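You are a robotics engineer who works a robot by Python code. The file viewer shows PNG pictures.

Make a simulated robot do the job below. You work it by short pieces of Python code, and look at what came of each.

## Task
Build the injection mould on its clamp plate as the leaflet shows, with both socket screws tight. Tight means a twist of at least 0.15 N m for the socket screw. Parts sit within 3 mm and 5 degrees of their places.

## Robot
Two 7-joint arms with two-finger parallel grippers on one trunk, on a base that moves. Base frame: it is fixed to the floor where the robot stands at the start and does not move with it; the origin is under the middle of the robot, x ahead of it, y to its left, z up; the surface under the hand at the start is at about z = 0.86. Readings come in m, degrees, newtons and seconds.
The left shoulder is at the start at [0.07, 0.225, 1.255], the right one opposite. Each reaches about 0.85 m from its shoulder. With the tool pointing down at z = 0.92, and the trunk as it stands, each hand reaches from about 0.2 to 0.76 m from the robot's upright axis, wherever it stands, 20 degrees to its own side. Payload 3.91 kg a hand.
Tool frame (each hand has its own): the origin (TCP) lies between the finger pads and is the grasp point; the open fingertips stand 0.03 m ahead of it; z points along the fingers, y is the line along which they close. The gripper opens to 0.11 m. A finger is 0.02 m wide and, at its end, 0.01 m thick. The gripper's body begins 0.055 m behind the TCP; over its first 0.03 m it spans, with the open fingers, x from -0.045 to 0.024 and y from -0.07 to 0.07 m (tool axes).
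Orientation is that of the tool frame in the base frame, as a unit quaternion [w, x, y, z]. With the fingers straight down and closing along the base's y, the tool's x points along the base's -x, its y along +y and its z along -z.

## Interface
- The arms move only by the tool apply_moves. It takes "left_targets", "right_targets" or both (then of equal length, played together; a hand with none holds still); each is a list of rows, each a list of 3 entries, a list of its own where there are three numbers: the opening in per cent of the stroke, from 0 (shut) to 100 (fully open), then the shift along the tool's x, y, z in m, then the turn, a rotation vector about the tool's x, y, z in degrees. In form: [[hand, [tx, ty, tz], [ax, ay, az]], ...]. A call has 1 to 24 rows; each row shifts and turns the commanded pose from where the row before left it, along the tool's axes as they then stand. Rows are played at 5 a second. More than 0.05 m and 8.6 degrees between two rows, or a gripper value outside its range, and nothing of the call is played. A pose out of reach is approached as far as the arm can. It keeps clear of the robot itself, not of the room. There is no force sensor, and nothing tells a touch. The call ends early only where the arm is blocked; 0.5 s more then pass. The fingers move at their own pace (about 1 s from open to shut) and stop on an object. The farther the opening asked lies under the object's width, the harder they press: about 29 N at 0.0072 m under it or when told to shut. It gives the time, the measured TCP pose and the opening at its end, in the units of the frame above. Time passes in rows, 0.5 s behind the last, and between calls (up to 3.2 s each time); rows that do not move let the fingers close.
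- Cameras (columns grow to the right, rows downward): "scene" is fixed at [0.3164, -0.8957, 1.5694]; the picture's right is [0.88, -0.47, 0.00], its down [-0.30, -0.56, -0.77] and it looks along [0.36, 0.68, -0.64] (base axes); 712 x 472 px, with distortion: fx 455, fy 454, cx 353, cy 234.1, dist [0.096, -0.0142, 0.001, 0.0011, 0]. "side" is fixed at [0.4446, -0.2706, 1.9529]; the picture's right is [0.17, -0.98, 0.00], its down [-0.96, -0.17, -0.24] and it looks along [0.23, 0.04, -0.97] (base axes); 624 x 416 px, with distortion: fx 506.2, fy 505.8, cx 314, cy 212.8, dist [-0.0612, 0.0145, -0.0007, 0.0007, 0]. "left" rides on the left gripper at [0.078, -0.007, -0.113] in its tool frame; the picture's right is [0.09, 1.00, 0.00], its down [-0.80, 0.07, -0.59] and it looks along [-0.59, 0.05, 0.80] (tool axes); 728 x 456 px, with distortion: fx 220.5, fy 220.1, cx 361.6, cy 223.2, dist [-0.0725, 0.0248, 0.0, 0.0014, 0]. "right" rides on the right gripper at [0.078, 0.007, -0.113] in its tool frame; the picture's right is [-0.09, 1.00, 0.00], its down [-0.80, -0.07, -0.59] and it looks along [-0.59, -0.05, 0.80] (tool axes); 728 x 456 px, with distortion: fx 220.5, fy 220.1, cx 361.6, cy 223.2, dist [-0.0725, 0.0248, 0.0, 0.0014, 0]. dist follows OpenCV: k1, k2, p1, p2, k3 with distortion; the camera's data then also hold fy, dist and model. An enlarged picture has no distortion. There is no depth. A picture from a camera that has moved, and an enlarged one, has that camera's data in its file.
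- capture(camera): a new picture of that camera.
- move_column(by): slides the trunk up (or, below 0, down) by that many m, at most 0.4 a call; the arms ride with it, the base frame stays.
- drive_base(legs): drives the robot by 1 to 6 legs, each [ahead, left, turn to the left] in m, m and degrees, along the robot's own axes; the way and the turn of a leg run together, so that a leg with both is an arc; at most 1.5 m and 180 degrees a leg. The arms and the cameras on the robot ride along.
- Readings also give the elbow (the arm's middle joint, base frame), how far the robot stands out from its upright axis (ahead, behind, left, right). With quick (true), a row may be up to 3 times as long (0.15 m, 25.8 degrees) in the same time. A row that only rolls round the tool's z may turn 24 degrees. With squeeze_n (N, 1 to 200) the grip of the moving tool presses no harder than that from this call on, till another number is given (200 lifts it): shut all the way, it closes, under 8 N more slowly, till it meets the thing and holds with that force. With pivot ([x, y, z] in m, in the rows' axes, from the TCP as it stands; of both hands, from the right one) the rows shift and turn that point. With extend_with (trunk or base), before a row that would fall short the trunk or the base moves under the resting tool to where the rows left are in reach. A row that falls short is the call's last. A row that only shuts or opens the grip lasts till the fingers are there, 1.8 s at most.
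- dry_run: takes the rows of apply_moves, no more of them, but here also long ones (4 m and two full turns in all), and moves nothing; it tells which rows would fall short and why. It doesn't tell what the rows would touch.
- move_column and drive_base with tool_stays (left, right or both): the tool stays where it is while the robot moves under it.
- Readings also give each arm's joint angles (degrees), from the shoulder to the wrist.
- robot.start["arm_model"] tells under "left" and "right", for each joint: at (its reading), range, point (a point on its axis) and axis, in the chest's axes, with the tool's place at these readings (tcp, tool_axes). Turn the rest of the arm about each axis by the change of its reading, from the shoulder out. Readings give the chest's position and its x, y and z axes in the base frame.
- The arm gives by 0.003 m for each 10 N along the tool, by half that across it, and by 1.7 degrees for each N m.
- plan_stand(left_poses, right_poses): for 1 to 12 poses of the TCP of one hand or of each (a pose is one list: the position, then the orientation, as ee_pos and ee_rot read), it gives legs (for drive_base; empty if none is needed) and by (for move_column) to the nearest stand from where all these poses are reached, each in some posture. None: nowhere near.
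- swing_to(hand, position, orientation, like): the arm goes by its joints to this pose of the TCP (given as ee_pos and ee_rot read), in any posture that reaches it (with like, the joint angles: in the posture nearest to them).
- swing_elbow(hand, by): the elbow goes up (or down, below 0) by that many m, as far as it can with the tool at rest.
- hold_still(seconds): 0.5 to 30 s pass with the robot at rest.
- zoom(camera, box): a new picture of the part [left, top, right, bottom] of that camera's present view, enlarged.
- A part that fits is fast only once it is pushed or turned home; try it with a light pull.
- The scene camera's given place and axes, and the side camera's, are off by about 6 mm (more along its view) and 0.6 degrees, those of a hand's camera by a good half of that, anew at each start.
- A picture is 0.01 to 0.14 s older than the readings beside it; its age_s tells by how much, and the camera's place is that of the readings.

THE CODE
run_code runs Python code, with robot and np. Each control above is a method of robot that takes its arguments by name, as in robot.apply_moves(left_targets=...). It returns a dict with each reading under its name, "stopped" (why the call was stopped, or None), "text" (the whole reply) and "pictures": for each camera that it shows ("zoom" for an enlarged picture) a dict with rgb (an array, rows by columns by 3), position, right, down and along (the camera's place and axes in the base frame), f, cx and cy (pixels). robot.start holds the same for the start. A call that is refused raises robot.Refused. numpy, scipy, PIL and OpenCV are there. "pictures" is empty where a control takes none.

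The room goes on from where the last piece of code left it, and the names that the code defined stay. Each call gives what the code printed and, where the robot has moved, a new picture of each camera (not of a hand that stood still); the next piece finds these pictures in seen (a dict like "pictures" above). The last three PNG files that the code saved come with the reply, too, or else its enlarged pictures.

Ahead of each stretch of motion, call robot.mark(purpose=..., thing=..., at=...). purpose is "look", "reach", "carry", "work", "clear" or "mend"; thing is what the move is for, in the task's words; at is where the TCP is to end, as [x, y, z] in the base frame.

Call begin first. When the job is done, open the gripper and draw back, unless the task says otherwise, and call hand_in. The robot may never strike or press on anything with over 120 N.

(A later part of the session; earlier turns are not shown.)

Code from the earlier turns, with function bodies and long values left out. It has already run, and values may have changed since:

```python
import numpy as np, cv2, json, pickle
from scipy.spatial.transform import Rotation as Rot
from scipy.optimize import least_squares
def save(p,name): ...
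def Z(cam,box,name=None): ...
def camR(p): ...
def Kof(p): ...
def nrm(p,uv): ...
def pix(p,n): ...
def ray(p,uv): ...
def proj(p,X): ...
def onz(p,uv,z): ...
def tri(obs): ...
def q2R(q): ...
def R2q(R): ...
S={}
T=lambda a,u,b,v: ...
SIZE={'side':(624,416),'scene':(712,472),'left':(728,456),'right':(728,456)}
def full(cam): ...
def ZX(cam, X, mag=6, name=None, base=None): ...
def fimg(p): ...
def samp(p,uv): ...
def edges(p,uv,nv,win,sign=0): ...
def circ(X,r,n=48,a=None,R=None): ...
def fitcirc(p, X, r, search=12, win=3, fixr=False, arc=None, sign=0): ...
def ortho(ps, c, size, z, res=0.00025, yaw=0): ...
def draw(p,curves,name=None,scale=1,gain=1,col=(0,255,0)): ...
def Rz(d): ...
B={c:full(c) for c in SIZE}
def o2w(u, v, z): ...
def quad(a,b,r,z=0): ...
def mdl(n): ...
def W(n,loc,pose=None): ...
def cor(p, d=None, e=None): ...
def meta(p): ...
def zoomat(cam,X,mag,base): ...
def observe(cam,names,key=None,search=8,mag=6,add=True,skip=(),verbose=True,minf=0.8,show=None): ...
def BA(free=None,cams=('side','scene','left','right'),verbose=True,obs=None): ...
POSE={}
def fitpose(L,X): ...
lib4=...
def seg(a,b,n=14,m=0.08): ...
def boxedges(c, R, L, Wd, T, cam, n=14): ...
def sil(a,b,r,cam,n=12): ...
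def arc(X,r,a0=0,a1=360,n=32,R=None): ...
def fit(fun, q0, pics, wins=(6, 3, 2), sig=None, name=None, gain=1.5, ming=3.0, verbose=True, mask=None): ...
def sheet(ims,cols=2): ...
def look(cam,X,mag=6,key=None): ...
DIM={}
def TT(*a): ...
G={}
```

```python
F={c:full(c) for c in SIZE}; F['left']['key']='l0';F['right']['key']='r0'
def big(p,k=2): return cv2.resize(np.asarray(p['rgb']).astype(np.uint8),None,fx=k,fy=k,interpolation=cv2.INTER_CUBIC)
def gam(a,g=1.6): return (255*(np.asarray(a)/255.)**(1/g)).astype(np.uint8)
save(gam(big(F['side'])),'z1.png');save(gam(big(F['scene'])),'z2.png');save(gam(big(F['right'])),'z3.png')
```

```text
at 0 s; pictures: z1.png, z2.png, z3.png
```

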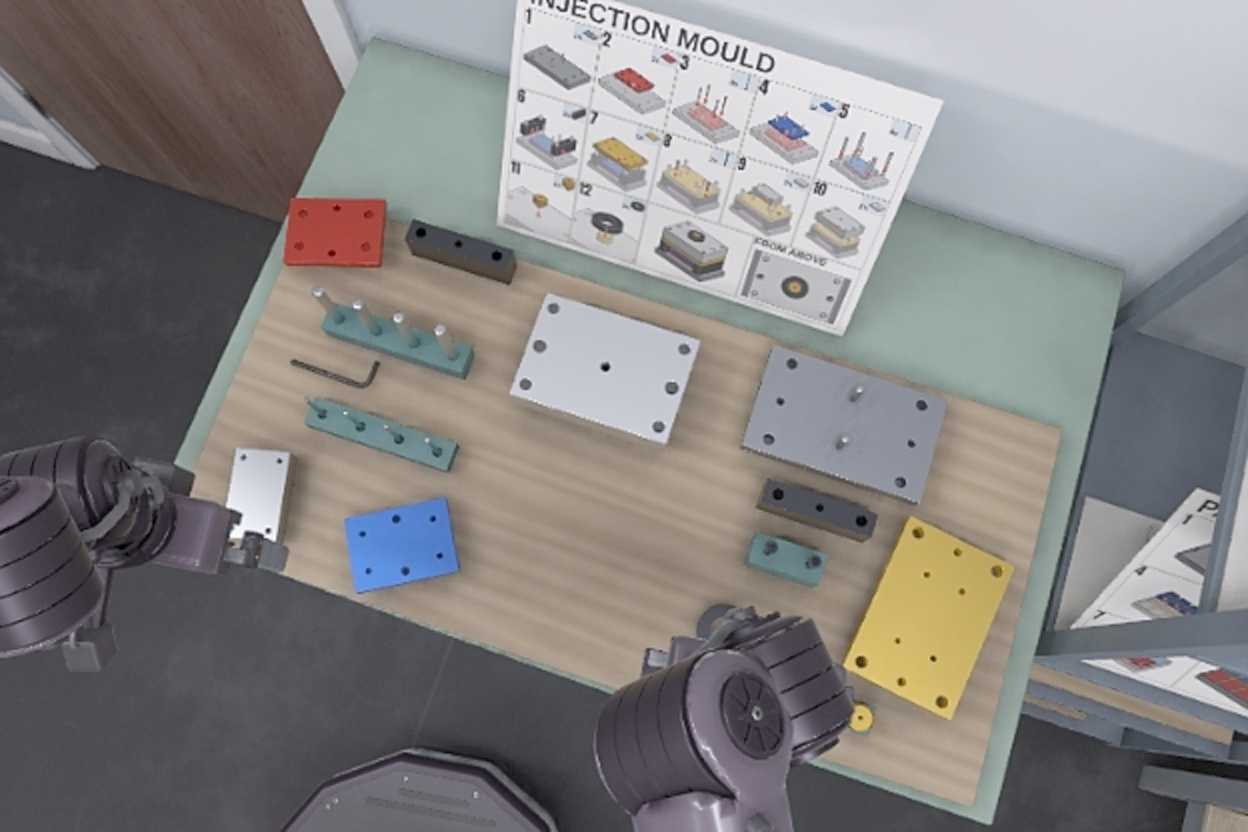

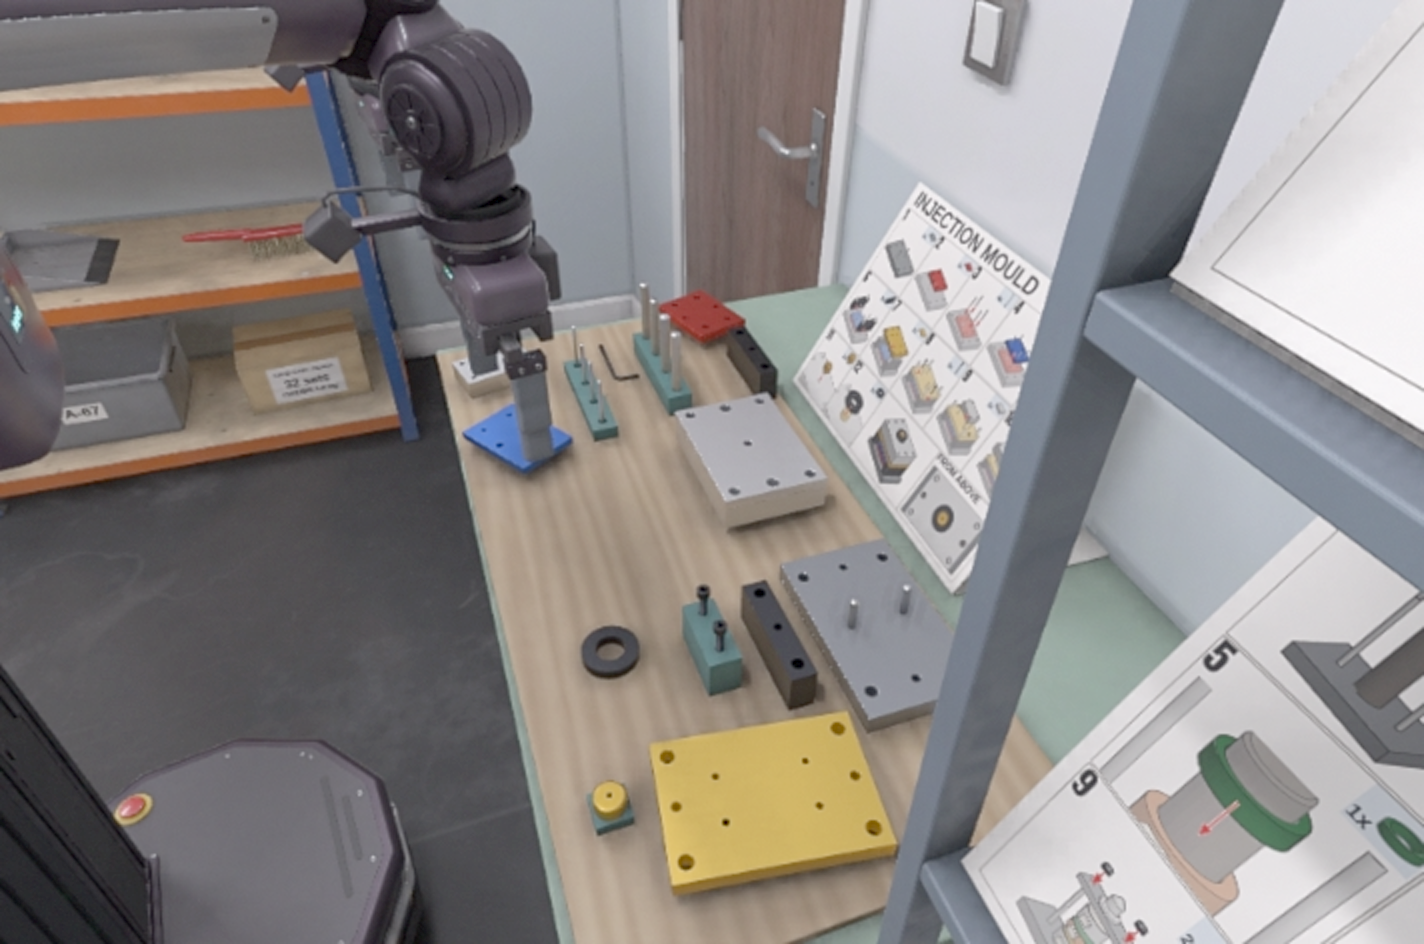

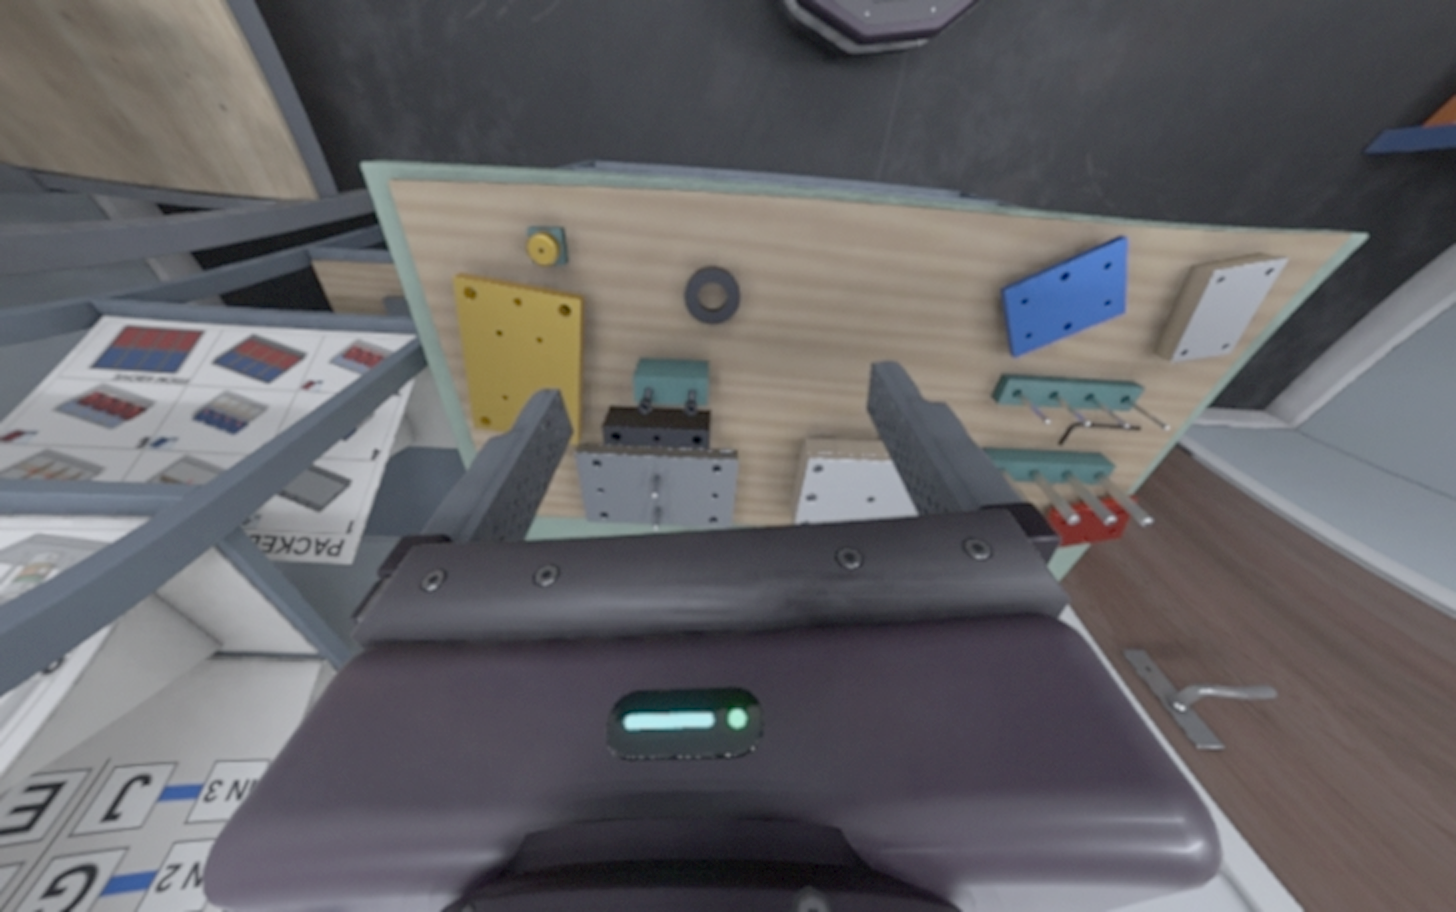

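```python
Fc={c:cor(F[c]) for c in F}
def hz(c,uv): 
    d=ray(Fc[c],(np.array(uv)+.5)/2-.5)[0]; return Fc[c]['position'][:2],d[:2]/np.linalg.norm(d[:2])
def isect(a,b):
    t=np.linalg.solve(np.c_[a[1],-b[1]],b[0]-a[0]); return a[0]+t[0]*a[1]
TH=-8.45; RT=Rz(TH)
def dl(X): X=np.asarray(X,float); return (RT.T[:2,:2]@X[:2])
for nm,a in [('scene left edge',hz('scene',(1135,0))),('scene left edge low',hz('scene',(905,850))),('scene mid edge',hz('scene',(1190,0))),('scene right edge',hz('scene',(1280,0)))]:
    for nb,b in [('side far',hz('side',(1200,616))),('side near',hz('side',(1240,660))),('right a',hz('right',(0,640))),('right b',hz('right',(0,694)))]:
        X=isect(a,b); print(nm,nb,X,dl(X))
t2=lambda *a:tri([(Fc[a[i]],(np.array(a[i+1])+.5)/2-.5) for i in range(0,len(a),2)])
for nm,a in dict(leafBL=('side',(498,224),'scene',(793,381)),leafBR=('side',(843,335),'scene',(954,594)),tabNL=('right',(1366,235),'scene',(437,351)),tabNR=('right',(363,162),'side',(991,824)),
   basescrew=('side',(405,779),'scene',(359,791)),basescrew2=('side',(476,795),'scene',(374,858)),basescrew3=('side',(405,779),'right',(933,10))).items():
    X,e=t2(*a);print(nm,X,dl(X),e)
print('leaf TR', onz(Fc['side'],np.array([942,100])/2,1.12), onz(Fc['side'],np.array([942,100])/2,1.08))
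for z in (1.05,1.1,1.15): X=onz(Fc['scene'],np.array([920,184])/2,z)[0]; print(z,dl(X))
for uv in [(412,748),(487,760),(545,810),(330,782),(283,828)]: print(uv,onz(Fc['side'],np.array(uv)/2,0.28))
for z in (0.1,0.2,0.3): print('right cam base',z,onz(Fc['right'],np.array([[850,55],[925,45],[790,15]])/2,z))
print('other furniture', [onz(Fc['side'],np.array([1143,768])/2,z) for z in (0,0.3,0.6,0.9)],[onz(Fc['right'],np.array([335,195])/2,z) for z in (0,0.3,0.6,0.9)],[onz(Fc['right'],np.array([255,0])/2,z) for z in (0,0.3,0.6,0.9)])
save(gam(big(F['left'])),'z1.png')
```

```text
scene left edge side far [ 0.5637 -0.7041] [ 0.6611 -0.6137]
scene left edge side near [ 0.5333 -0.7291] [ 0.6346 -0.6428]
scene left edge right a [ 0.5449 -0.7196] [ 0.6447 -0.6317]
scene left edge right b [ 0.5599 -0.7073] [ 0.6577 -0.6174]
scene left edge low side far [ 0.5644 -0.7066] [ 0.6621 -0.616 ]
scene left edge low side near [ 0.5337 -0.7313] [ 0.6354 -0.6449]
scene left edge low right a [ 0.5458 -0.7216] [ 0.6459 -0.6335]
scene left edge low right b [ 0.5609 -0.7094] [ 0.6591 -0.6192]
scene mid edge side far [ 0.5676 -0.7183] [ 0.667  -0.6271]
scene mid edge side near [ 0.5357 -0.7422] [ 0.639  -0.6554]
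scene mid edge right a [ 0.5503 -0.7313] [ 0.6517 -0.6425]
scene mid edge right b [ 0.5661 -0.7194] [ 0.6657 -0.6284]
scene right edge side far [ 0.5732 -0.7392] [ 0.6756 -0.647 ]
scene right edge side near [ 0.5393 -0.7612] [ 0.6453 -0.6737]
scene right edge right a [ 0.5583 -0.7489] [ 0.6623 -0.6587]
scene right edge right b [ 0.5755 -0.7377] [ 0.6777 -0.6451]
leafBL [ 0.9245 -0.0334  0.8629] [0.9193 0.1028] [0.0011 0.0011]
leafBR [ 0.8586 -0.448   0.8629] [ 0.9151 -0.317 ] [0.0001 0.0001]
tabNL [0.5091 0.2656 0.8652] [0.4645 0.3375] [0.0005 0.0005]
tabNR [ 0.3586 -0.6691  0.851 ] [ 0.453  -0.6092] [0.0007 0.0007]
basescrew [0.2228 0.0511 0.2636] [0.2129 0.0833] [0.0002 0.0002]
basescrew2 [ 0.2194 -0.0654  0.2595] [ 0.2267 -0.0325] [0.0007 0.0007]
basescrew3 [0.2205 0.0552 0.2423] [0.21  0.087] [0.0003 0.0003]
leaf TR [[ 1.0074 -0.4711  1.12  ]] [[ 1.0344 -0.4808  1.08  ]]
1.05 [1.1657 0.2484]
1.1 [1.0972 0.1437]
1.15 [1.0287 0.039 ]
(412, 748) [[0.273  0.0462 0.28  ]]
(487, 760) [[ 0.2762 -0.0753  0.28  ]]
(545, 810) [[ 0.2178 -0.1801  0.28  ]]
(330, 782) [[0.1983 0.1637 0.28  ]]
(283, 828) [[0.1166 0.2214 0.28  ]]
right cam base 0.1 [[ 0.2581 -0.0548  0.1   ]
 [ 0.2546  0.1023  0.1   ]
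 [ 0.1839 -0.1818  0.1   ]]
right cam base 0.2 [[ 0.2674 -0.0783  0.2   ]
 [ 0.2642  0.0658  0.2   ]
 [ 0.1993 -0.1949  0.2   ]]
right cam base 0.3 [[ 0.2767 -0.1019  0.3   ]
 [ 0.2738  0.0293  0.3   ]
 [ 0.2147 -0.208   0.3   ]]
other furniture [array([[ 0.435 , -1.2534,  0.    ]]), array([[ 0.4368, -1.1024,  0.3   ]]), array([[ 0.4386, -0.9514,  0.6   ]]), array([[ 0.4404, -0.8004,  0.9   ]])] [array([[ 0.3978, -1.391 ,  0.    ]]), array([[ 0.3917, -1.1514,  0.3   ]]), array([[ 0.3856, -0.9117,  0.6   ]]), array([[ 0.3795, -0.6721,  0.9   ]])] [array([[ 0.0489, -1.3217,  0.    ]]), array([[ 0.1224, -1.0979,  0.3   ]]), array([[ 0.1959, -0.8741,  0.6   ]]), array([[ 0.2694, -0.6502,  0.9   ]])]
at 0 s; pictures: z1.png
```

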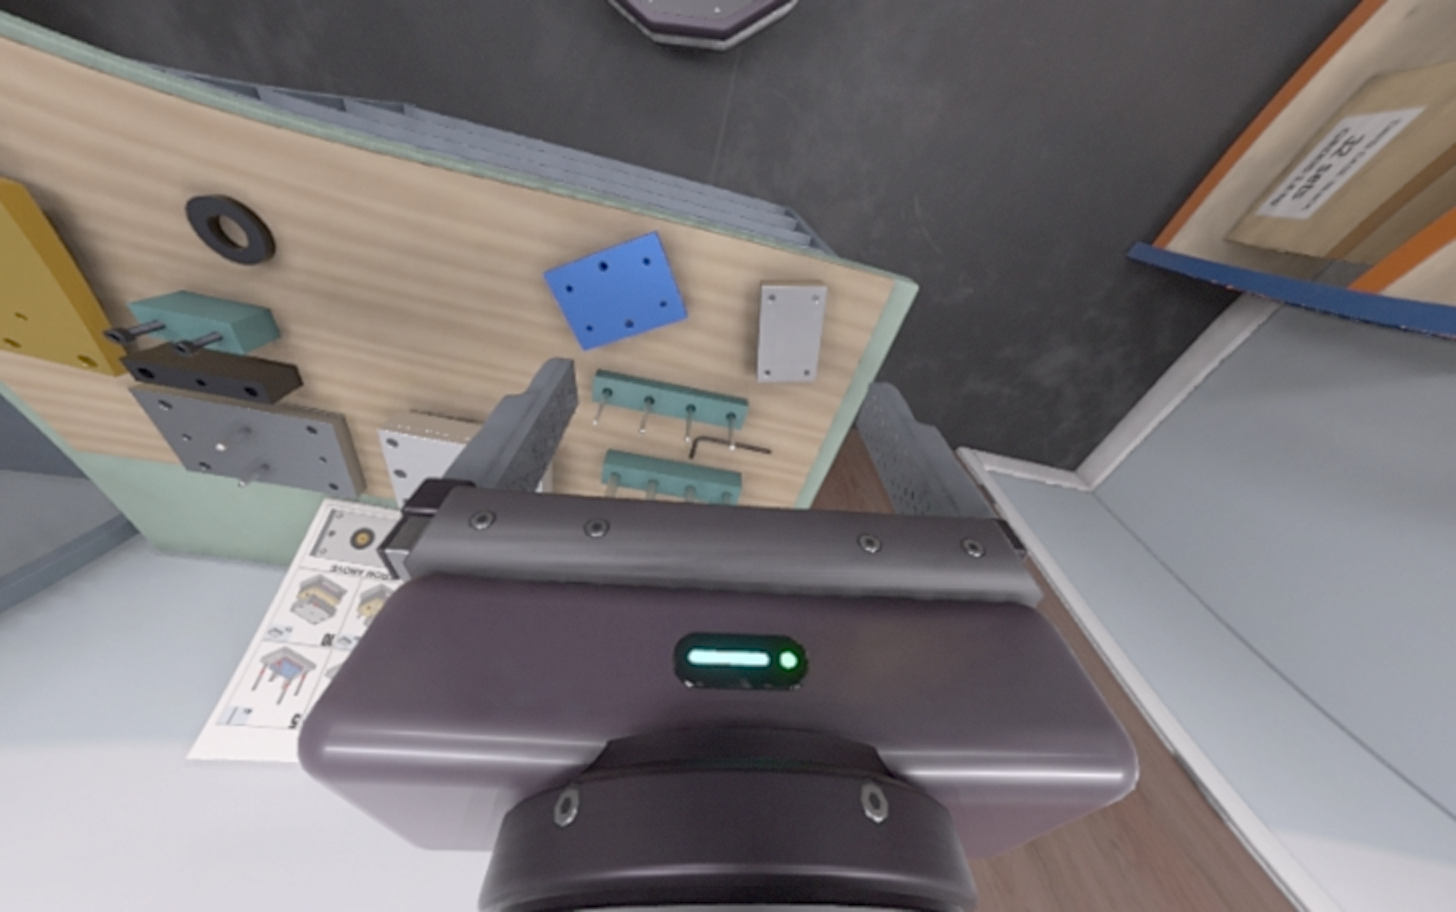

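```python
for uv in [(405,103),(790,205),(600,160)]: print('cab foot',[dl(onz(Fc['left'],np.array(uv)/2,z)[0]) for z in (0,0.1)])
for uv in [(592,162),(955,192)]: print('cab foot r',[dl(onz(Fc['right'],np.array(uv)/2,z)[0]) for z in (0,0.1)])
lib5 = r'''
AM=robot.start['arm_model']
def rod(a,t):
    x,y,z=a; K=np.array([[0,-z,y],[z,0,-x],[-y,x,0]]); return np.eye(3)+np.sin(t)*K+(1-np.cos(t))*K@K
ARM={}
for h in('left','right'):
    m=AM[h]; ax=np.array(m['axis'],float); ax/=np.linalg.norm(ax,axis=1)[:,None]; Tm=np.array(m['tool_axes'],float).T; u,s,vt=np.linalg.svd(Tm)
    ARM[h]=dict(at=np.array(m['at']),rng=np.array(m['range']),pt=np.array(m['point']),ax=ax,tcp=np.array(m['tcp']),R=u@vt)
def FK(h,q):
    m=ARM[h]; R=np.eye(3); t=np.zeros(3); P=[];A=[]
    for i in range(7):
        P.append(R@m['pt'][i]+t);A.append(R@m['ax'][i])
        Ri=rod(m['ax'][i],np.radians(q[i]-m['at'][i])); t=t+R@(m['pt'][i]-Ri@m['pt'][i]); R=R@Ri
    return R@m['tcp']+t,R@m['R'],np.array(P),np.array(A)
def rv(R):
    v=np.array([R[2,1]-R[1,2],R[0,2]-R[2,0],R[1,0]-R[0,1]])/2; s=np.linalg.norm(v); c=(np.trace(R)-1)/2
    if s<1e-9: return v if c>0 else Rot.from_matrix(R).as_rotvec()
    return v/s*np.arctan2(s,c)
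def IK(h,p,R,q0,it=80,marg=2,center=0.0):
    m=ARM[h]; q=np.array(q0,float); lo=m['rng'][:,0]+marg; hi=m['rng'][:,1]-marg; mid=(lo+hi)/2; half=(hi-lo)/2
    for k in range(it):
        x,Rc,P,A=FK(h,q); e=np.r_[p-x,0.2*rv(R@Rc.T)]; n=np.linalg.norm(e)
        if n<1e-4 and (center==0 or k>it//2): break
        J=np.vstack([np.cross(A,x-P).T,0.2*A.T]); e=e*min(1,0.08/max(n,1e-9)); w=np.ones(7)
        for _ in range(3):
            Jw=J*w; Ji=Jw.T@np.linalg.inv(Jw@Jw.T+2e-5*np.eye(6)); dq=np.degrees(Ji@e)
            if center and k<=it//2: g=-center*((q-mid)/half)**7*w; dq=dq+g-Ji@(Jw@g)
            bad=((q+dq<lo)&(dq<0)&(q<=lo+1e-6))|((q+dq>hi)&(dq>0)&(q>=hi-1e-6))
            if not bad.any(): break
            w[bad]=0
        dq*=min(1,15/max(np.abs(dq).max(),1e-9)); q=np.clip(q+dq,lo,hi)
    x,Rc,P,A=FK(h,q); return q,np.linalg.norm(np.r_[p-x,0.2*rv(R@Rc.T)])
def Rdown(yaw,tilt=0):
    # fingers down; yaw 0: tool x along -x (camera toward the robot), y along +y. tilt>0 leans the fingers toward the tool's -x (away from the camera)
    return Rz(yaw)@np.diag([-1.,1,-1])@Rot.from_euler('y',-tilt,degrees=True).as_matrix()
def fromdl(d,l,z=0): return RT@np.array([d,l,z])
def chest(st):  # stand: d,l,heading to the table's normal,chest z
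    return fromdl(st[0],st[1],st[3])+Rz(TH+st[2])@[0.0088,0,0],Rz(TH+st[2])
def IKw(h,st,p,R,q0,**k):
    c,Rc=chest(st); return IK(h,Rc.T@(np.asarray(p)-c),Rc.T@R,q0,**k)
def margin(h,q): r=ARM[h]['rng']; return np.minimum(q-r[:,0],r[:,1]-q)
'''
open('lib5.py','w').write(lib5); exec(lib5)
st0=robot.start
for h in('left','right'):
    x,R,P,A=FK(h,st0[h+'_joint angles']); C=np.array(st0['chest axes']).T
    print(h,C@x+st0['chest position'],st0[h+'_ee_pos'],C@P[3]+st0['chest position'],st0[h+'_elbow'])
    print(np.linalg.norm(np.diff(np.vstack([P,x]),axis=0),axis=1))
    x,R,P,A=FK(h,[0,0,0,0,0,0,0]); print(P,A,x,R)
```

```text
cab foot [array([ 0.494 , -0.6214]), array([ 0.4859, -0.5636])]
cab foot [array([0.5017, 0.3469]), array([0.493 , 0.3301])]
cab foot [array([ 0.5117, -0.1523]), array([ 0.5022, -0.1307])]
cab foot r [array([ 0.4982, -0.6091]), array([ 0.492 , -0.5843])]
cab foot r [array([0.51  , 0.3478]), array([0.503 , 0.2998])]
left [0.4784 0.0792 1.1809] [0.4836, 0.0771, 1.1807] [0.291  0.3071 1.4413] [0.2919, 0.3068, 1.4435]
[0.07   0.0901 0.2109 0.2858 0.075  0.055  0.135 ]
[[ 0.0651  0.1563  0.0003]
 [ 0.0651  0.2263  0.0002]
 [ 0.0654  0.2262 -0.0898]
 [ 0.0862  0.226  -0.2997]
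 [ 0.0672  0.2257 -0.5848]
 [ 0.0675  0.2255 -0.6598]
 [ 0.0677  0.2255 -0.7148]] [[ 0.     -1.      0.0011]
 [ 1.     -0.      0.0038]
 [-0.0038  0.0012  1.    ]
 [-0.0001 -1.      0.0012]
 [ 1.     -0.0001  0.0037]
 [-0.0001 -1.      0.0012]
 [-0.0038  0.0012  1.    ]] [ 0.0682  0.2254 -0.8498] [[-1.      0.0002  0.0038]
 [ 0.0002  1.     -0.0012]
 [-0.0038 -0.0012 -1.    ]]
right [ 0.4454 -0.349   1.2074] [0.4496, -0.3501, 1.2053] [ 0.1516 -0.4129  1.4746] [0.1506, -0.4124, 1.4795]
[0.07   0.0899 0.211  0.2857 0.0751 0.055  0.135 ]
[[ 0.0651 -0.1537  0.0006]
 [ 0.0651 -0.2237  0.0007]
 [ 0.0655 -0.2238 -0.0892]
 [ 0.0864 -0.224  -0.2992]
 [ 0.0675 -0.2244 -0.5843]
 [ 0.0678 -0.2245 -0.6593]
 [ 0.0681 -0.2245 -0.7143]] [[ 0.     -1.      0.0011]
 [-1.     -0.     -0.004 ]
 [ 0.004  -0.0011 -1.    ]
 [ 0.0001 -1.      0.0011]
 [-1.     -0.0001 -0.004 ]
 [ 0.     -1.      0.0012]
 [ 0.004  -0.0012 -1.    ]] [ 0.0687 -0.2247 -0.8493] [[-1.     -0.      0.004 ]
 [-0.      1.     -0.0011]
 [-0.004  -0.0012 -1.    ]]
at 0 s; pictures: none, as the robot has not moved
```

```python
import time
# fast analytic-ish reach test: the wrist point must lie within the arm's shell
def best_posture(h,st,p,R,seeds=None):
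    sd=seeds or ([[60,25,-20,60,-20,-100,0],[90,60,-70,60,-70,-30,60],[120,30,-110,70,-75,30,140],[70,45,-45,50,-55,-60,-60]] if h=='left' else [[60,25,-20,60,-20,-100,0],[90,60,-70,60,-70,-30,60],[-15,139,23,90,-75,45,120],[70,45,-45,50,-55,-60,-60]])
    out=[]
    for s in sd:
        q,e=IKw(h,st,p,R,s,it=60,center=6)
        if e<5e-4: out.append((margin(h,q).min(),q))
    return sorted(out,key=lambda a:-a[0])
t=time.time()
for st in [(0.17,-0.1,-30,1.2),(0.17,-0.1,-30,1.1),(0.17,-0.15,-45,1.15)]:
    print(st)
    for nm,(d,l,z) in dict(red=(0.8416,0.268,0.91),blue=(0.532,0.065,0.91),clamp=(0.808,-0.344,0.92),clampup=(0.808,-0.344,1.03),far=(0.853,-0.418,0.99),farup=(0.853,-0.418,1.04)).items():
        for yaw in (-90,0,90):
            o=best_posture('left',st,fromdl(d,l,z),Rdown(TH+yaw)); print('  ',nm,yaw,[(int(m),np.round(q).astype(int).tolist()) for m,q in o[:2]])
print(time.time()-t)
```

```text
(0.17, -0.1, -30, 1.2)
   red -90 [(2, [108, 79, -120, 58, -81, 9, 9]), (2, [105, 79, -116, 58, -82, 8, 9])]
   red 0 [(2, [107, 79, -120, 58, -81, 9, 99]), (2, [105, 79, -116, 58, -82, 8, 99])]
   red 90 [(2, [113, 78, -127, 59, -80, 11, -170])]
   blue -90 []
   blue 0 []
   blue 90 []
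   clamp -90 [(17, [69, -5, 2, 22, -63, -94, 7]), (11, [57, -9, 2, 44, -29, -103, -24])]
   clamp 0 [(11, [55, -9, -10, 48, 12, -104, 32]), (11, [55, -9, -5, 48, -6, -104, 46])]
   clamp 90 [(11, [61, -11, -16, 37, 47, -102, 92])]
   clampup -90 [(5, [86, -6, 13, 8, -73, -104, 17])]
   clampup 0 [(5, [83, -15, -20, 13, 72, -109, -24])]
   clampup 90 [(6, [84, -16, -19, 12, 73, -108, 66])]
   far -90 []
   far 0 []
   far 90 []
   farup -90 []
   farup 0 []
   farup 90 []
(0.17, -0.1, -30, 1.1)
   red -90 []
   red 0 []
   red 90 []
   blue -90 []
   blue 0 []
   blue 90 []
   clamp -90 [(6, [85, -6, 12, 9, -73, -103, 17])]
   clamp 0 [(4, [80, -15, -22, 16, 72, -110, -23])]
   clamp 90 [(6, [81, -15, -20, 15, 72, -109, 67])]
   clampup -90 []
   clampup 0 []
   clampup 90 []
   far -90 []
   far 0 []
   far 90 []
   farup -90 []
   farup 0 []
   farup 90 []
(0.17, -0.15, -45, 1.15)
   red -90 [(15, [23, 111, -60, 59, -69, 34, 6])]
   red 0 [(12, [27, 110, -61, 58, -72, 31, 94]), (10, [29, 109, -61, 57, -73, 30, 93])]
   red 90 [(25, [-1, 122, -65, 70, -32, 49, -147])]
   blue -90 []
   blue 0 []
   blue 90 []
   clamp -90 [(8, [112, 36, -126, 70, -75, 25, 76]), (7, [112, 36, -125, 69, -76, 24, 76])]
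   clamp 0 [(4, [108, 37, -118, 68, -80, 20, 164]), (4, [108, 37, -118, 68, -80, 20, 164])]
   clamp 90 [(7, [112, 36, -125, 69, -76, 24, -104])]
   clampup -90 [(3, [127, 29, -137, 67, -80, 40, 73]), (3, [127, 29, -137, 67, -80, 40, 73])]
   clampup 0 [(2, [126, 30, -134, 66, -82, 38, 162]), (2, [126, 30, -134, 66, -82, 38, 162])]
   clampup 90 [(4, [128, 29, -137, 67, -80, 40, -107])]
   far -90 [(2, [89, 13, 17, 4, -80, -107, 22])]
   far 0 [(2, [89, 13, 17, 4, -80, -107, 112])]
   far 90 [(2, [89, 0, -17, 4, 80, -107, 55])]
   farup -90 []
   farup 0 []
   farup 90 []
11.84036636352539
at 0 s; pictures: none, as the robot has not moved
```

```python
lib6 = r'''
def _Rx(t): c,s=np.cos(t),np.sin(t);o=np.zeros(np.shape(t)+(3,3));o[...,0,0]=1;o[...,1,1]=c;o[...,2,2]=c;o[...,1,2]=-s;o[...,2,1]=s;return o
def _Ry(t): c,s=np.cos(t),np.sin(t);o=np.zeros(np.shape(t)+(3,3));o[...,1,1]=1;o[...,0,0]=c;o[...,2,2]=c;o[...,0,2]=s;o[...,2,0]=-s;return o
RNG=ARM['left']['rng']
def allik(h,p,R,step=2):
    # every posture for the TCP pose p,R (chest axes); rows of 7 joint angles
    M=np.diag([1.,1 if h=='left' else -1,1]); p=M@p; R=M@R@np.diag([1.,1 if h=='left' else -1,1])
    z=R[:,2]; Wp=p-0.19*z-np.array([0.0651,0.225,0]); D2=Wp@Wp
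    j5=np.radians(np.arange(-84,84.1,step)); E=np.array([0.02,0,-0.3]); V=np.array([-0.02,0,-0.285])+_Rx(j5)@np.array([0,0,-0.075])
    a=E[0]*V[:,0]+E[2]*V[:,2]; b=-E[0]*V[:,2]+E[2]*V[:,0]; c=(D2-E@E-(V*V).sum(1))/2; out=[]
    for s4 in(1,-1):
        with np.errstate(invalid='ignore'): j4=np.arctan2(b,a)+s4*np.arccos(c/np.hypot(a,b))
        ok=(j4>np.radians(2))&(j4<np.radians(144))
        if not ok.any(): continue
        J4=j4[ok];J5=j5[ok]; R4=_Ry(-J4); w=E+np.einsum('nij,nj->ni',R4,V[ok]); R45=R4@_Rx(J5); u=np.einsum('nji,nj->ni',R45,w)
        A=-u[:,2];Bq=u[:,0];C=Wp@z
        for s6 in(1,-1):
            with np.errstate(invalid='ignore'): j6=(np.arctan2(Bq,A)+s6*np.arccos(C/np.hypot(A,Bq))+np.pi)%(2*np.pi)-np.pi
            k=np.abs(j6)<np.radians(115)
            if not k.any(): continue
            R456=R45[k]@_Ry(-j6[k]); zz=-R456[:,:,2]
            def fr(w,z):
                e1=w/np.linalg.norm(w,axis=-1,keepdims=True); e2=np.cross(e1,z); e2/=np.linalg.norm(e2,axis=-1,keepdims=True); return np.stack([e1,e2,np.cross(e1,e2)],-1)
            R123=fr(Wp,z)@fr(w[k],zz).transpose(0,2,1); R7=(R123@R456).transpose(0,2,1)@R@np.diag([-1.,1,-1]); j7=np.arctan2(R7[:,1,0],R7[:,0,0])
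            j2=np.arcsin(-R123[:,1,2]); j1=-np.arctan2(R123[:,0,2],R123[:,2,2]); j3=np.arctan2(R123[:,1,0],R123[:,1,1])
            for f in(0,1):
                Q=np.degrees(np.c_[j1+f*np.pi,(np.pi-j2) if f else j2,j3+f*np.pi,J4[k],J5[k],j6[k],j7]); Q=(Q+180)%360-180
                out.append(Q[((Q[:,:6]>=RNG[:6,0])&(Q[:,:6]<=RNG[:6,1])).all(1)])
    return np.vstack(out) if out else np.zeros((0,7))
def margs(Q,n=7): return np.minimum(Q-RNG[:,0],RNG[:,1]-Q)[:,:n].min(1)
def allw(h,st,p,R,**k):
    c,Rc=chest(st); return allik(h,Rc.T@(np.asarray(p)-c),Rc.T@R,**k)
'''
open('lib6.py','w').write(lib6); exec(lib6)
for h in('left','right'):
    x,R,P,A=FK(h,st0[h+'_joint angles']); Q=allik(h,x,R); d=np.abs(Q-st0[h+'_joint angles']).max(1); print(Q[d.argmin()].round(1),st0[h+'_joint angles'])
for dz in (-0.5,-0.4,-0.33,-0.26,-0.19,-0.1):
    print('TCP z - shoulder z',dz,'   (best margin; D: elbow-down family j6<-60, U: other)')
    for r in (0.68,0.66,0.64,0.6,0.55,0.5,0.45,0.4,0.3):
        s=''
        for az in (75,60,45,30,15,0,-15,-30,-45,-60):
            Q=allik('left',np.array([0.0651+r*np.cos(np.radians(az)),0.225+r*np.sin(np.radians(az)),dz]),Rdown(0)); m=margs(Q,6); D=Q[:,5]<-60
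            s+=' %3s/%-3s'%(int(m[D].max()) if D.any() else '.',int(m[~D].max()) if (~D).any() else '.')
        print('  %.2f'%r,s)
```

```text
[ 131.8   19.7 -111.2   91.6  -84.    38.4  156.5] [131.7, 19.4, -111.5, 91.6, -83.7, 38.6, 156.7]
[-15.5 140.   23.6 101.  -78.   46.2 124. ] [-15.8, 139.7, 23.6, 100.9, -78.2, 46.0, 123.8]
TCP z - shoulder z -0.5    (best margin; D: elbow-down family j6<-60, U: other)
  0.68    ./.     ./.     ./.     ./.     ./.     ./.     ./.     ./.     ./.     ./.  
  0.66    ./.     ./.     ./.     ./.     ./.     ./.     ./.     ./.     ./.     ./.  
  0.64    ./.     ./.     ./.     ./.     ./.     ./.     ./.     ./.     ./.     ./.  
  0.60    ./.     ./.     ./.     ./.     ./.     ./.     ./.     ./.     ./.     ./.  
  0.55   37/34   37/27   37/23   37/20   36/17   29/17   20/17    9/8     ./.     ./.  
  0.50   34/50   34/38   34/34   34/31   34/30   31/28   24/26   17/18    8/8     2/.  
  0.45   28/53   28/40   28/35   28/32   28/30   27/28   23/28   18/25   13/15   11/6  
  0.40   24/49   24/42   24/36   24/33   24/30   24/30   22/28   21/26   20/20   19/12 
  0.30   16/38   18/39   20/40   22/36   23/32   24/30   24/28   24/26   24/24   24/20 
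TCP z - shoulder z -0.4    (best margin; D: elbow-down family j6<-60, U: other)
  0.68    ./.     ./.     ./.     ./.     ./.     ./.     ./.     ./.     ./.     ./.  
  0.66    ./.     ./.     ./.     ./.     ./.     ./.     ./.     ./.     ./.     ./.  
  0.64    ./.     ./.     ./.     ./.     ./.     ./.     ./.     ./.     ./.     ./.  
  0.60   30/19   30/11   30/4    30/0    30/.    27/.    16/.     3/.     ./.     ./.  
  0.55   22/42   22/24   22/22   22/22   22/22   22/22   16/22    7/11    ./.     ./.  
  0.50   13/44   13/25   13/24   13/24   13/23   13/23   13/24   12/20    6/9     2/.  
  0.45    9/38    9/42    9/25    9/22    9/23    9/24    9/24    9/24    9/16    9/4  
  0.40    7/33    7/40    7/28    7/22    7/22    7/24    7/24    7/24    7/20    7/10 
  0.30    7/26    7/26    7/26    7/20    7/22    7/22    7/22    7/24    7/24    7/18 
TCP z - shoulder z -0.33    (best margin; D: elbow-down family j6<-60, U: other)
  0.68    ./.     ./.     ./.     ./.     ./.     ./.     ./.     ./.     ./.     ./.  
  0.66    ./.     ./.     ./.     ./.     ./.     ./.     ./.     ./.     ./.     ./.  
  0.64   20/1    20/.    20/.    20/.    20/.    20/.    11/.     ./.     ./.     ./.  
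  0.60   23/23   23/11   23/9    23/8    23/8    23/7    16/7     2/.     ./.     ./.  
  0.55    8/40    8/25    8/22    8/21    8/18    8/18    8/20    7/13    ./0     ./.  
  0.50    3/35    3/36    3/25    3/23    3/18    3/20    3/22    3/22    3/10    1/.  
  0.45    ./36    ./34    ./32    ./19    ./18    ./20    ./22    ./24    ./16    ./4  
  0.40    ./36    ./32    ./33    ./24    ./17    ./20    ./22    ./24    ./21    ./10 
  0.30    ./19    ./19    ./19    ./19    ./18    ./18    ./19    ./19    ./19    ./18 
TCP z - shoulder z -0.26    (best margin; D: elbow-down family j6<-60, U: other)
  0.68    ./.     ./.     ./.     ./.     ./.     ./.     ./.     ./.     ./.     ./.  
  0.66    ./.     ./.     ./.     ./.     ./.     ./.     ./.     ./.     ./.     ./.  
  0.64   20/15   20/.    20/.    20/.    20/.    20/.    12/.     ./.     ./.     ./.  
  0.60   10/37   10/20   10/15   10/12   10/10   10/9    10/10    0/0     ./.     ./.  
  0.55    ./36    ./30    ./24    ./20    ./17    ./16    ./18    ./14    ./1     ./.  
  0.50    ./36    ./32    ./27    ./23    ./14    ./17    ./20    ./22    ./10    ./.  
  0.45    ./36    ./34    ./28    ./23    ./13    ./17    ./20    ./24    ./17    ./5  
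  0.40    ./34    ./34    ./26    ./24    ./18    ./16    ./21    ./25    ./22    ./11 
  0.30    ./14    ./14    ./14    ./14    ./14    ./14    ./14    ./14    ./14    ./14 
TCP z - shoulder z -0.19    (best margin; D: elbow-down family j6<-60, U: other)
  0.68    ./.     ./.     ./.     ./.     ./.     ./.     ./.     ./.     ./.     ./.  
  0.66   11/3    11/.    11/.    11/.    11/.    11/.     8/.     ./.     ./.     ./.  
  0.64   14/30   14/11   14/2    14/.    14/.    14/.    11/.     ./.     ./.     ./.  
  0.60    ./30    ./24    ./14    ./8     ./4     ./0     ./4     ./0     ./.     ./.  
  0.55    ./29    ./32    ./24    ./20    ./16    ./12    ./16    ./13    ./1     ./.  
  0.50    ./30    ./34    ./28    ./22    ./12    ./14    ./18    ./22    ./11    ./.  
  0.45    ./31    ./34    ./30    ./19    ./13    ./14    ./20    ./24    ./18    ./6  
  0.40    ./32    ./33    ./26    ./20    ./16    ./14    ./20    ./26    ./24    ./13 
  0.30    ./13    ./13    ./13    ./13    ./13    ./13    ./13    ./13    ./13    ./13 
TCP z - shoulder z -0.1    (best margin; D: elbow-down family j6<-60, U: other)
  0.68    ./.     ./.     ./.     ./.     ./.     ./.     ./.     ./.     ./.     ./.  
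  0.66    ./.     ./.     ./.     ./.     ./.     ./.     ./.     ./.     ./.     ./.  
  0.64    8/28    8/19    8/8     8/.     8/.     8/.     8/.     ./.     ./.     ./.  
  0.60    ./24    ./23    ./9     ./0     ./.     ./.     ./.     ./.     ./.     ./.  
  0.55    ./19    ./26    ./24    ./16    ./10    ./6     ./10    ./9     ./.     ./.  
  0.50    ./22    ./26    ./28    ./21    ./13    ./9     ./15    ./20    ./10    ./.  
  0.45    ./24    ./26    ./27    ./19    ./9     ./10    ./17    ./24    ./19    ./9  
  0.40    ./25    ./26    ./20    ./15    ./10    ./10    ./18    ./25    ./26    ./17 
  0.30    ./16    ./13    ./10    ./12    ./14    ./12    ./16    ./16    ./16    ./16
at 0 s; pictures: none, as the robot has not moved
```

```python
a=Z('left',[60,0,240,110]);b=Z('left',[290,0,470,140]);c=Z('side',[130,330,290,416]);d=Z('scene',[90,350,300,472])
for p,k in((a,'l0'),(b,'l0')): p['key']=k
save(gam(sheet([a,b,c,d]),2.0),'z1.png'); ZZ=[cor(p) for p in (a,b,c,d)]
a=Z('scene',[190,90,330,240]);b=Z('side',[20,210,160,300]);c=Z('left',[190,165,330,260]);d=Z('left',[410,175,550,280])
save(gam(sheet([a,b,c,d]),1.8),'z2.png'); c['key']=d['key']='l0'; ZF=[cor(p) for p in (a,b,c,d)]
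```

```text
at 0 s; pictures: z1.png, z2.png
```

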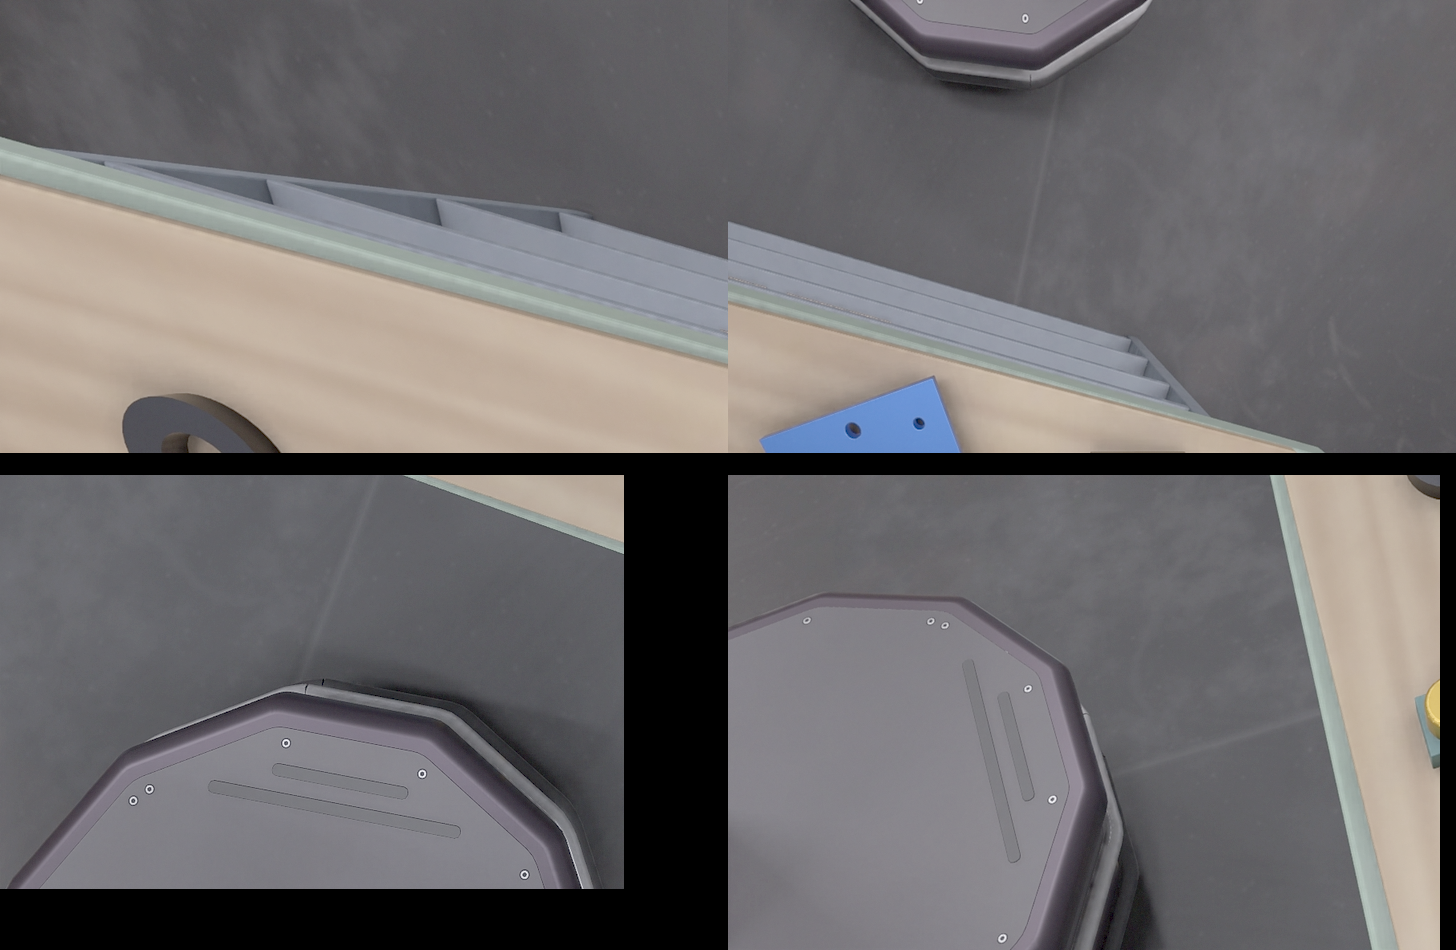

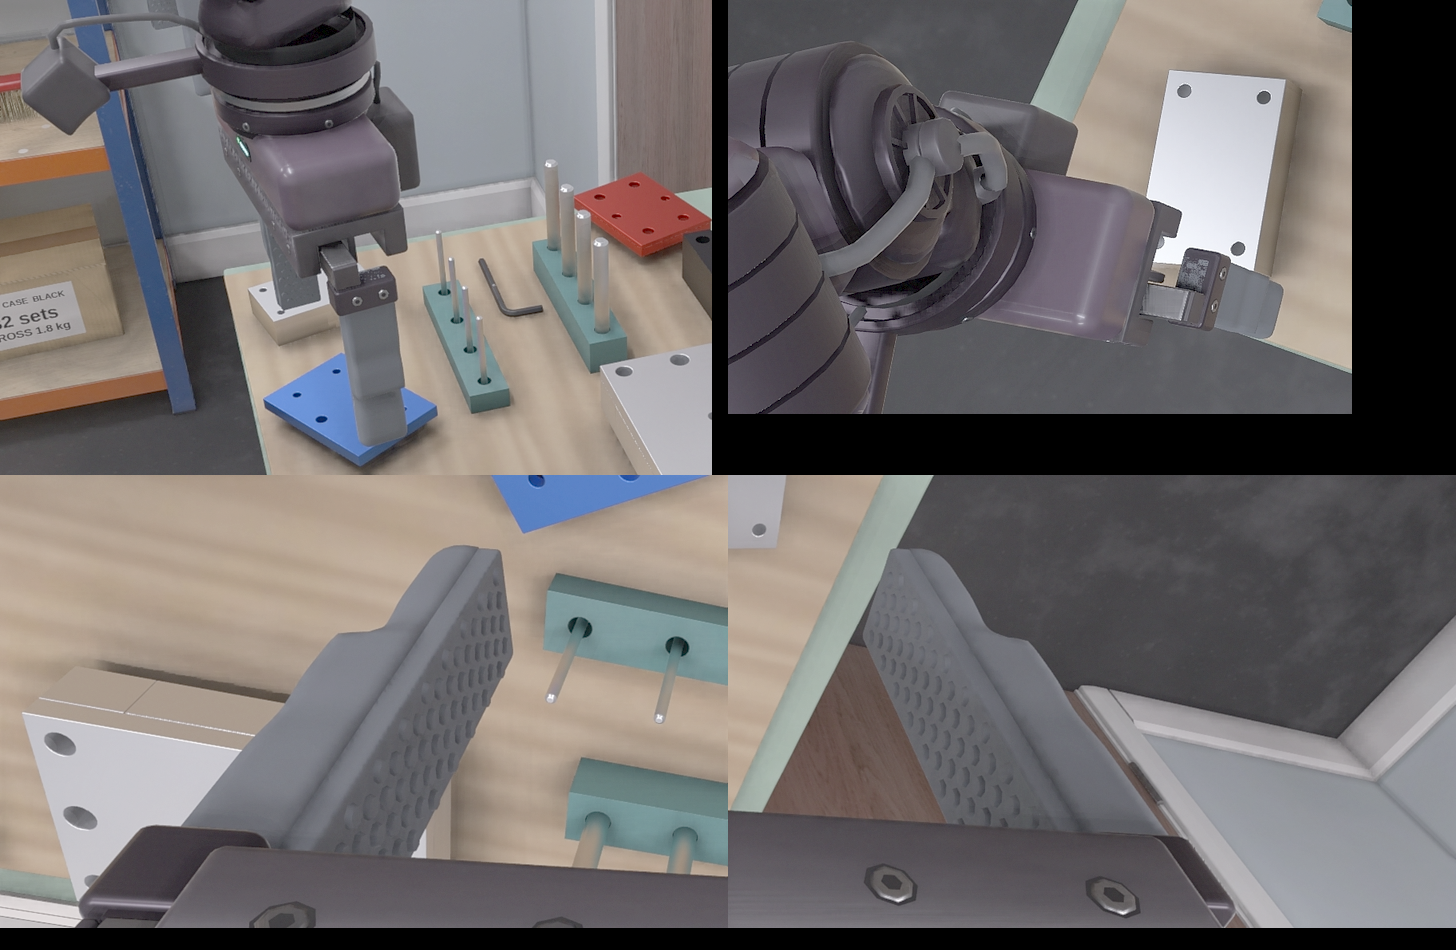

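```python
def toolpose(r,h): return np.array(r[h+'_ee_pos']),q2R(r[h+'_ee_rot'])
def intool(p,h,r):
    t,R=toolpose(r,h); q=dict(p); q.pop('key',None); q['position']=R.T@(p['position']-t)
    for k in('right','down','along'): q[k]=R.T@p[k]
    return q
print('cab',dl(onz(ZZ[0],(592,213),0)[0]),dl(onz(ZZ[1],(1135-728,337),0)[0]),dl(onz(ZZ[1],(1135-728,337),0.08)[0]))
c=intool(ZF[2],'left',st0); d=intool(ZF[3],'left',st0); print(c['position']*1e3)
print(onz(c,[(500,75),(513,180)],0.03)*1e3,onz(d,[(163,74),(136,165)],0.03)*1e3)
def onx(p,uv,x,ax=0):
    dd=ray(p,uv); o=np.array(p['position']); return o+dd*((x-o[ax])/dd[:,ax])[:,None]
print('profile', onx(c,[(480,73),(440,78),(385,150),(338,158),(285,220),(185,352)],0.01)*1e3)
a=Z('right',[195,175,335,270]);b=Z('right',[400,160,540,255]); a['key']=b['key']='r0'; ZFr=[cor(a),cor(b)]
save(gam(sheet([a,b]),1.8),'z1.png')
def mU(h,st,d,l,z,R,fam='U',n=6):
    Q=allw(h,st,fromdl(d,l,z),R,step=4)
    if fam=='U': Q=Q[Q[:,5]>-50]
    if fam=='D': Q=Q[Q[:,5]<-50]
    return margs(Q,n).max() if len(Q) else -1
R0=Rdown(TH)
P1=dict(red=(0.8416,0.268,0.91),redup=(0.8416,0.268,1.03),blue=(0.532,0.065,0.91),blueup=(0.532,0.065,1.02),ej=(0.639,0.065,0.96),ej0=(0.639,0.2,0.96),pil=(0.744,0.22,0.99),spA=(0.863,0.121,0.92),
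 clamp=(0.808,-0.344,0.92),farR=(0.853,-0.418,0.985),farRup=(0.853,-0.418,1.05),nearL=(0.763,-0.27,1.09),spB=(0.704,-0.339,0.92),spR=(0.808,-0.418,0.94))
res=[]
for l in np.arange(-0.40,-0.05,0.03):
    for hd in range(-70,-15,5):
        for z in (1.22,1.26,1.30,1.34):
            st=(0.19,l,hd,z); m=[mU('left',st,*v,R0) for v in P1.values()]; res.append((min(m),st,np.round(m).astype(int)))
res.sort(key=lambda a:-a[0])
for r in res[:15]: print(round(r[0],1),np.round(r[1],2),r[2])
```

```text
cab [ 0.4902 -0.5876] [0.5042 0.344 ] [0.497  0.3307]
[  80.6969   -6.8246 -117.28  ]
[[  7.9012 -54.4202  30.    ]
 [-11.3622 -54.439   30.    ]] [[  7.577   55.9542  30.    ]
 [-12.2662  56.3697  30.    ]]
profile [[ 10.     -56.106   25.9073]
 [ 10.     -61.2719  23.1999]
 [ 10.     -61.5006   1.0219]
 [ 10.     -66.4729  -1.8612]
 [ 10.     -66.7946 -16.7064]
 [ 10.     -66.1402 -40.6447]]
12.7 [  0.19  -0.31 -45.     1.22] [16 31 18 13 26 24 27 38 20 15 16 16 23 13]
11.7 [  0.19  -0.22 -60.     1.34] [14 15 24 12 28 28 28 45 24 24 24 24 24 22]
11.7 [  0.19  -0.31 -40.     1.26] [14 34 19 12 27 32 29 41 16 16 13 18 16 17]
11.1 [  0.19  -0.28 -50.     1.26] [15 38 19 11 26 29 31 40 18 18 18 19 24 16]
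11.1 [  0.19  -0.25 -50.     1.34] [21 40 23 11 28 35 35 49 24 20 17 24 24 23]
10.8 [  0.19  -0.31 -40.     1.22] [21 35 16 11 25 28 25 37 14 12 13 15 20 16]
10.6 [  0.19  -0.25 -55.     1.3 ] [11 28 21 11 26 30 31 40 20 20 20 21 19 19]
10.5 [  0.19  -0.28 -45.     1.3 ] [21 41 21 11 27 32 32 45 20 16 14 21 20 20]
10.3 [  0.19  -0.28 -35.     1.34] [11 22 21 10 29 39 37 27 24 20 16 19 24 23]
10.2 [  0.19  -0.28 -50.     1.22] [19 35 15 10 24 25 27 35 24 17 18 16 23 15]
9.7 [  0.19  -0.19 -65.     1.34] [14 17 22 10 26 24 20 46 24 24 24 24 24 22]
9.1 [  0.19  -0.25 -60.     1.3 ] [ 9  9 24 14 28 20 19 43 24 24 24 22 27 19]
8.8 [  0.19  -0.25 -45.     1.34] [28 43 21  9 27 39 36 48 24 20 16 24 24 24]
8.7 [  0.19  -0.22 -55.     1.34] [24 31 21  9 26 37 36 44 24 21 20 24 24 23]
8.4 [  0.19  -0.28 -40.     1.3 ] [18 40 19  8 26 36 36 36 20 16 13 20 20 20]
at 0 s; pictures: z1.png
```

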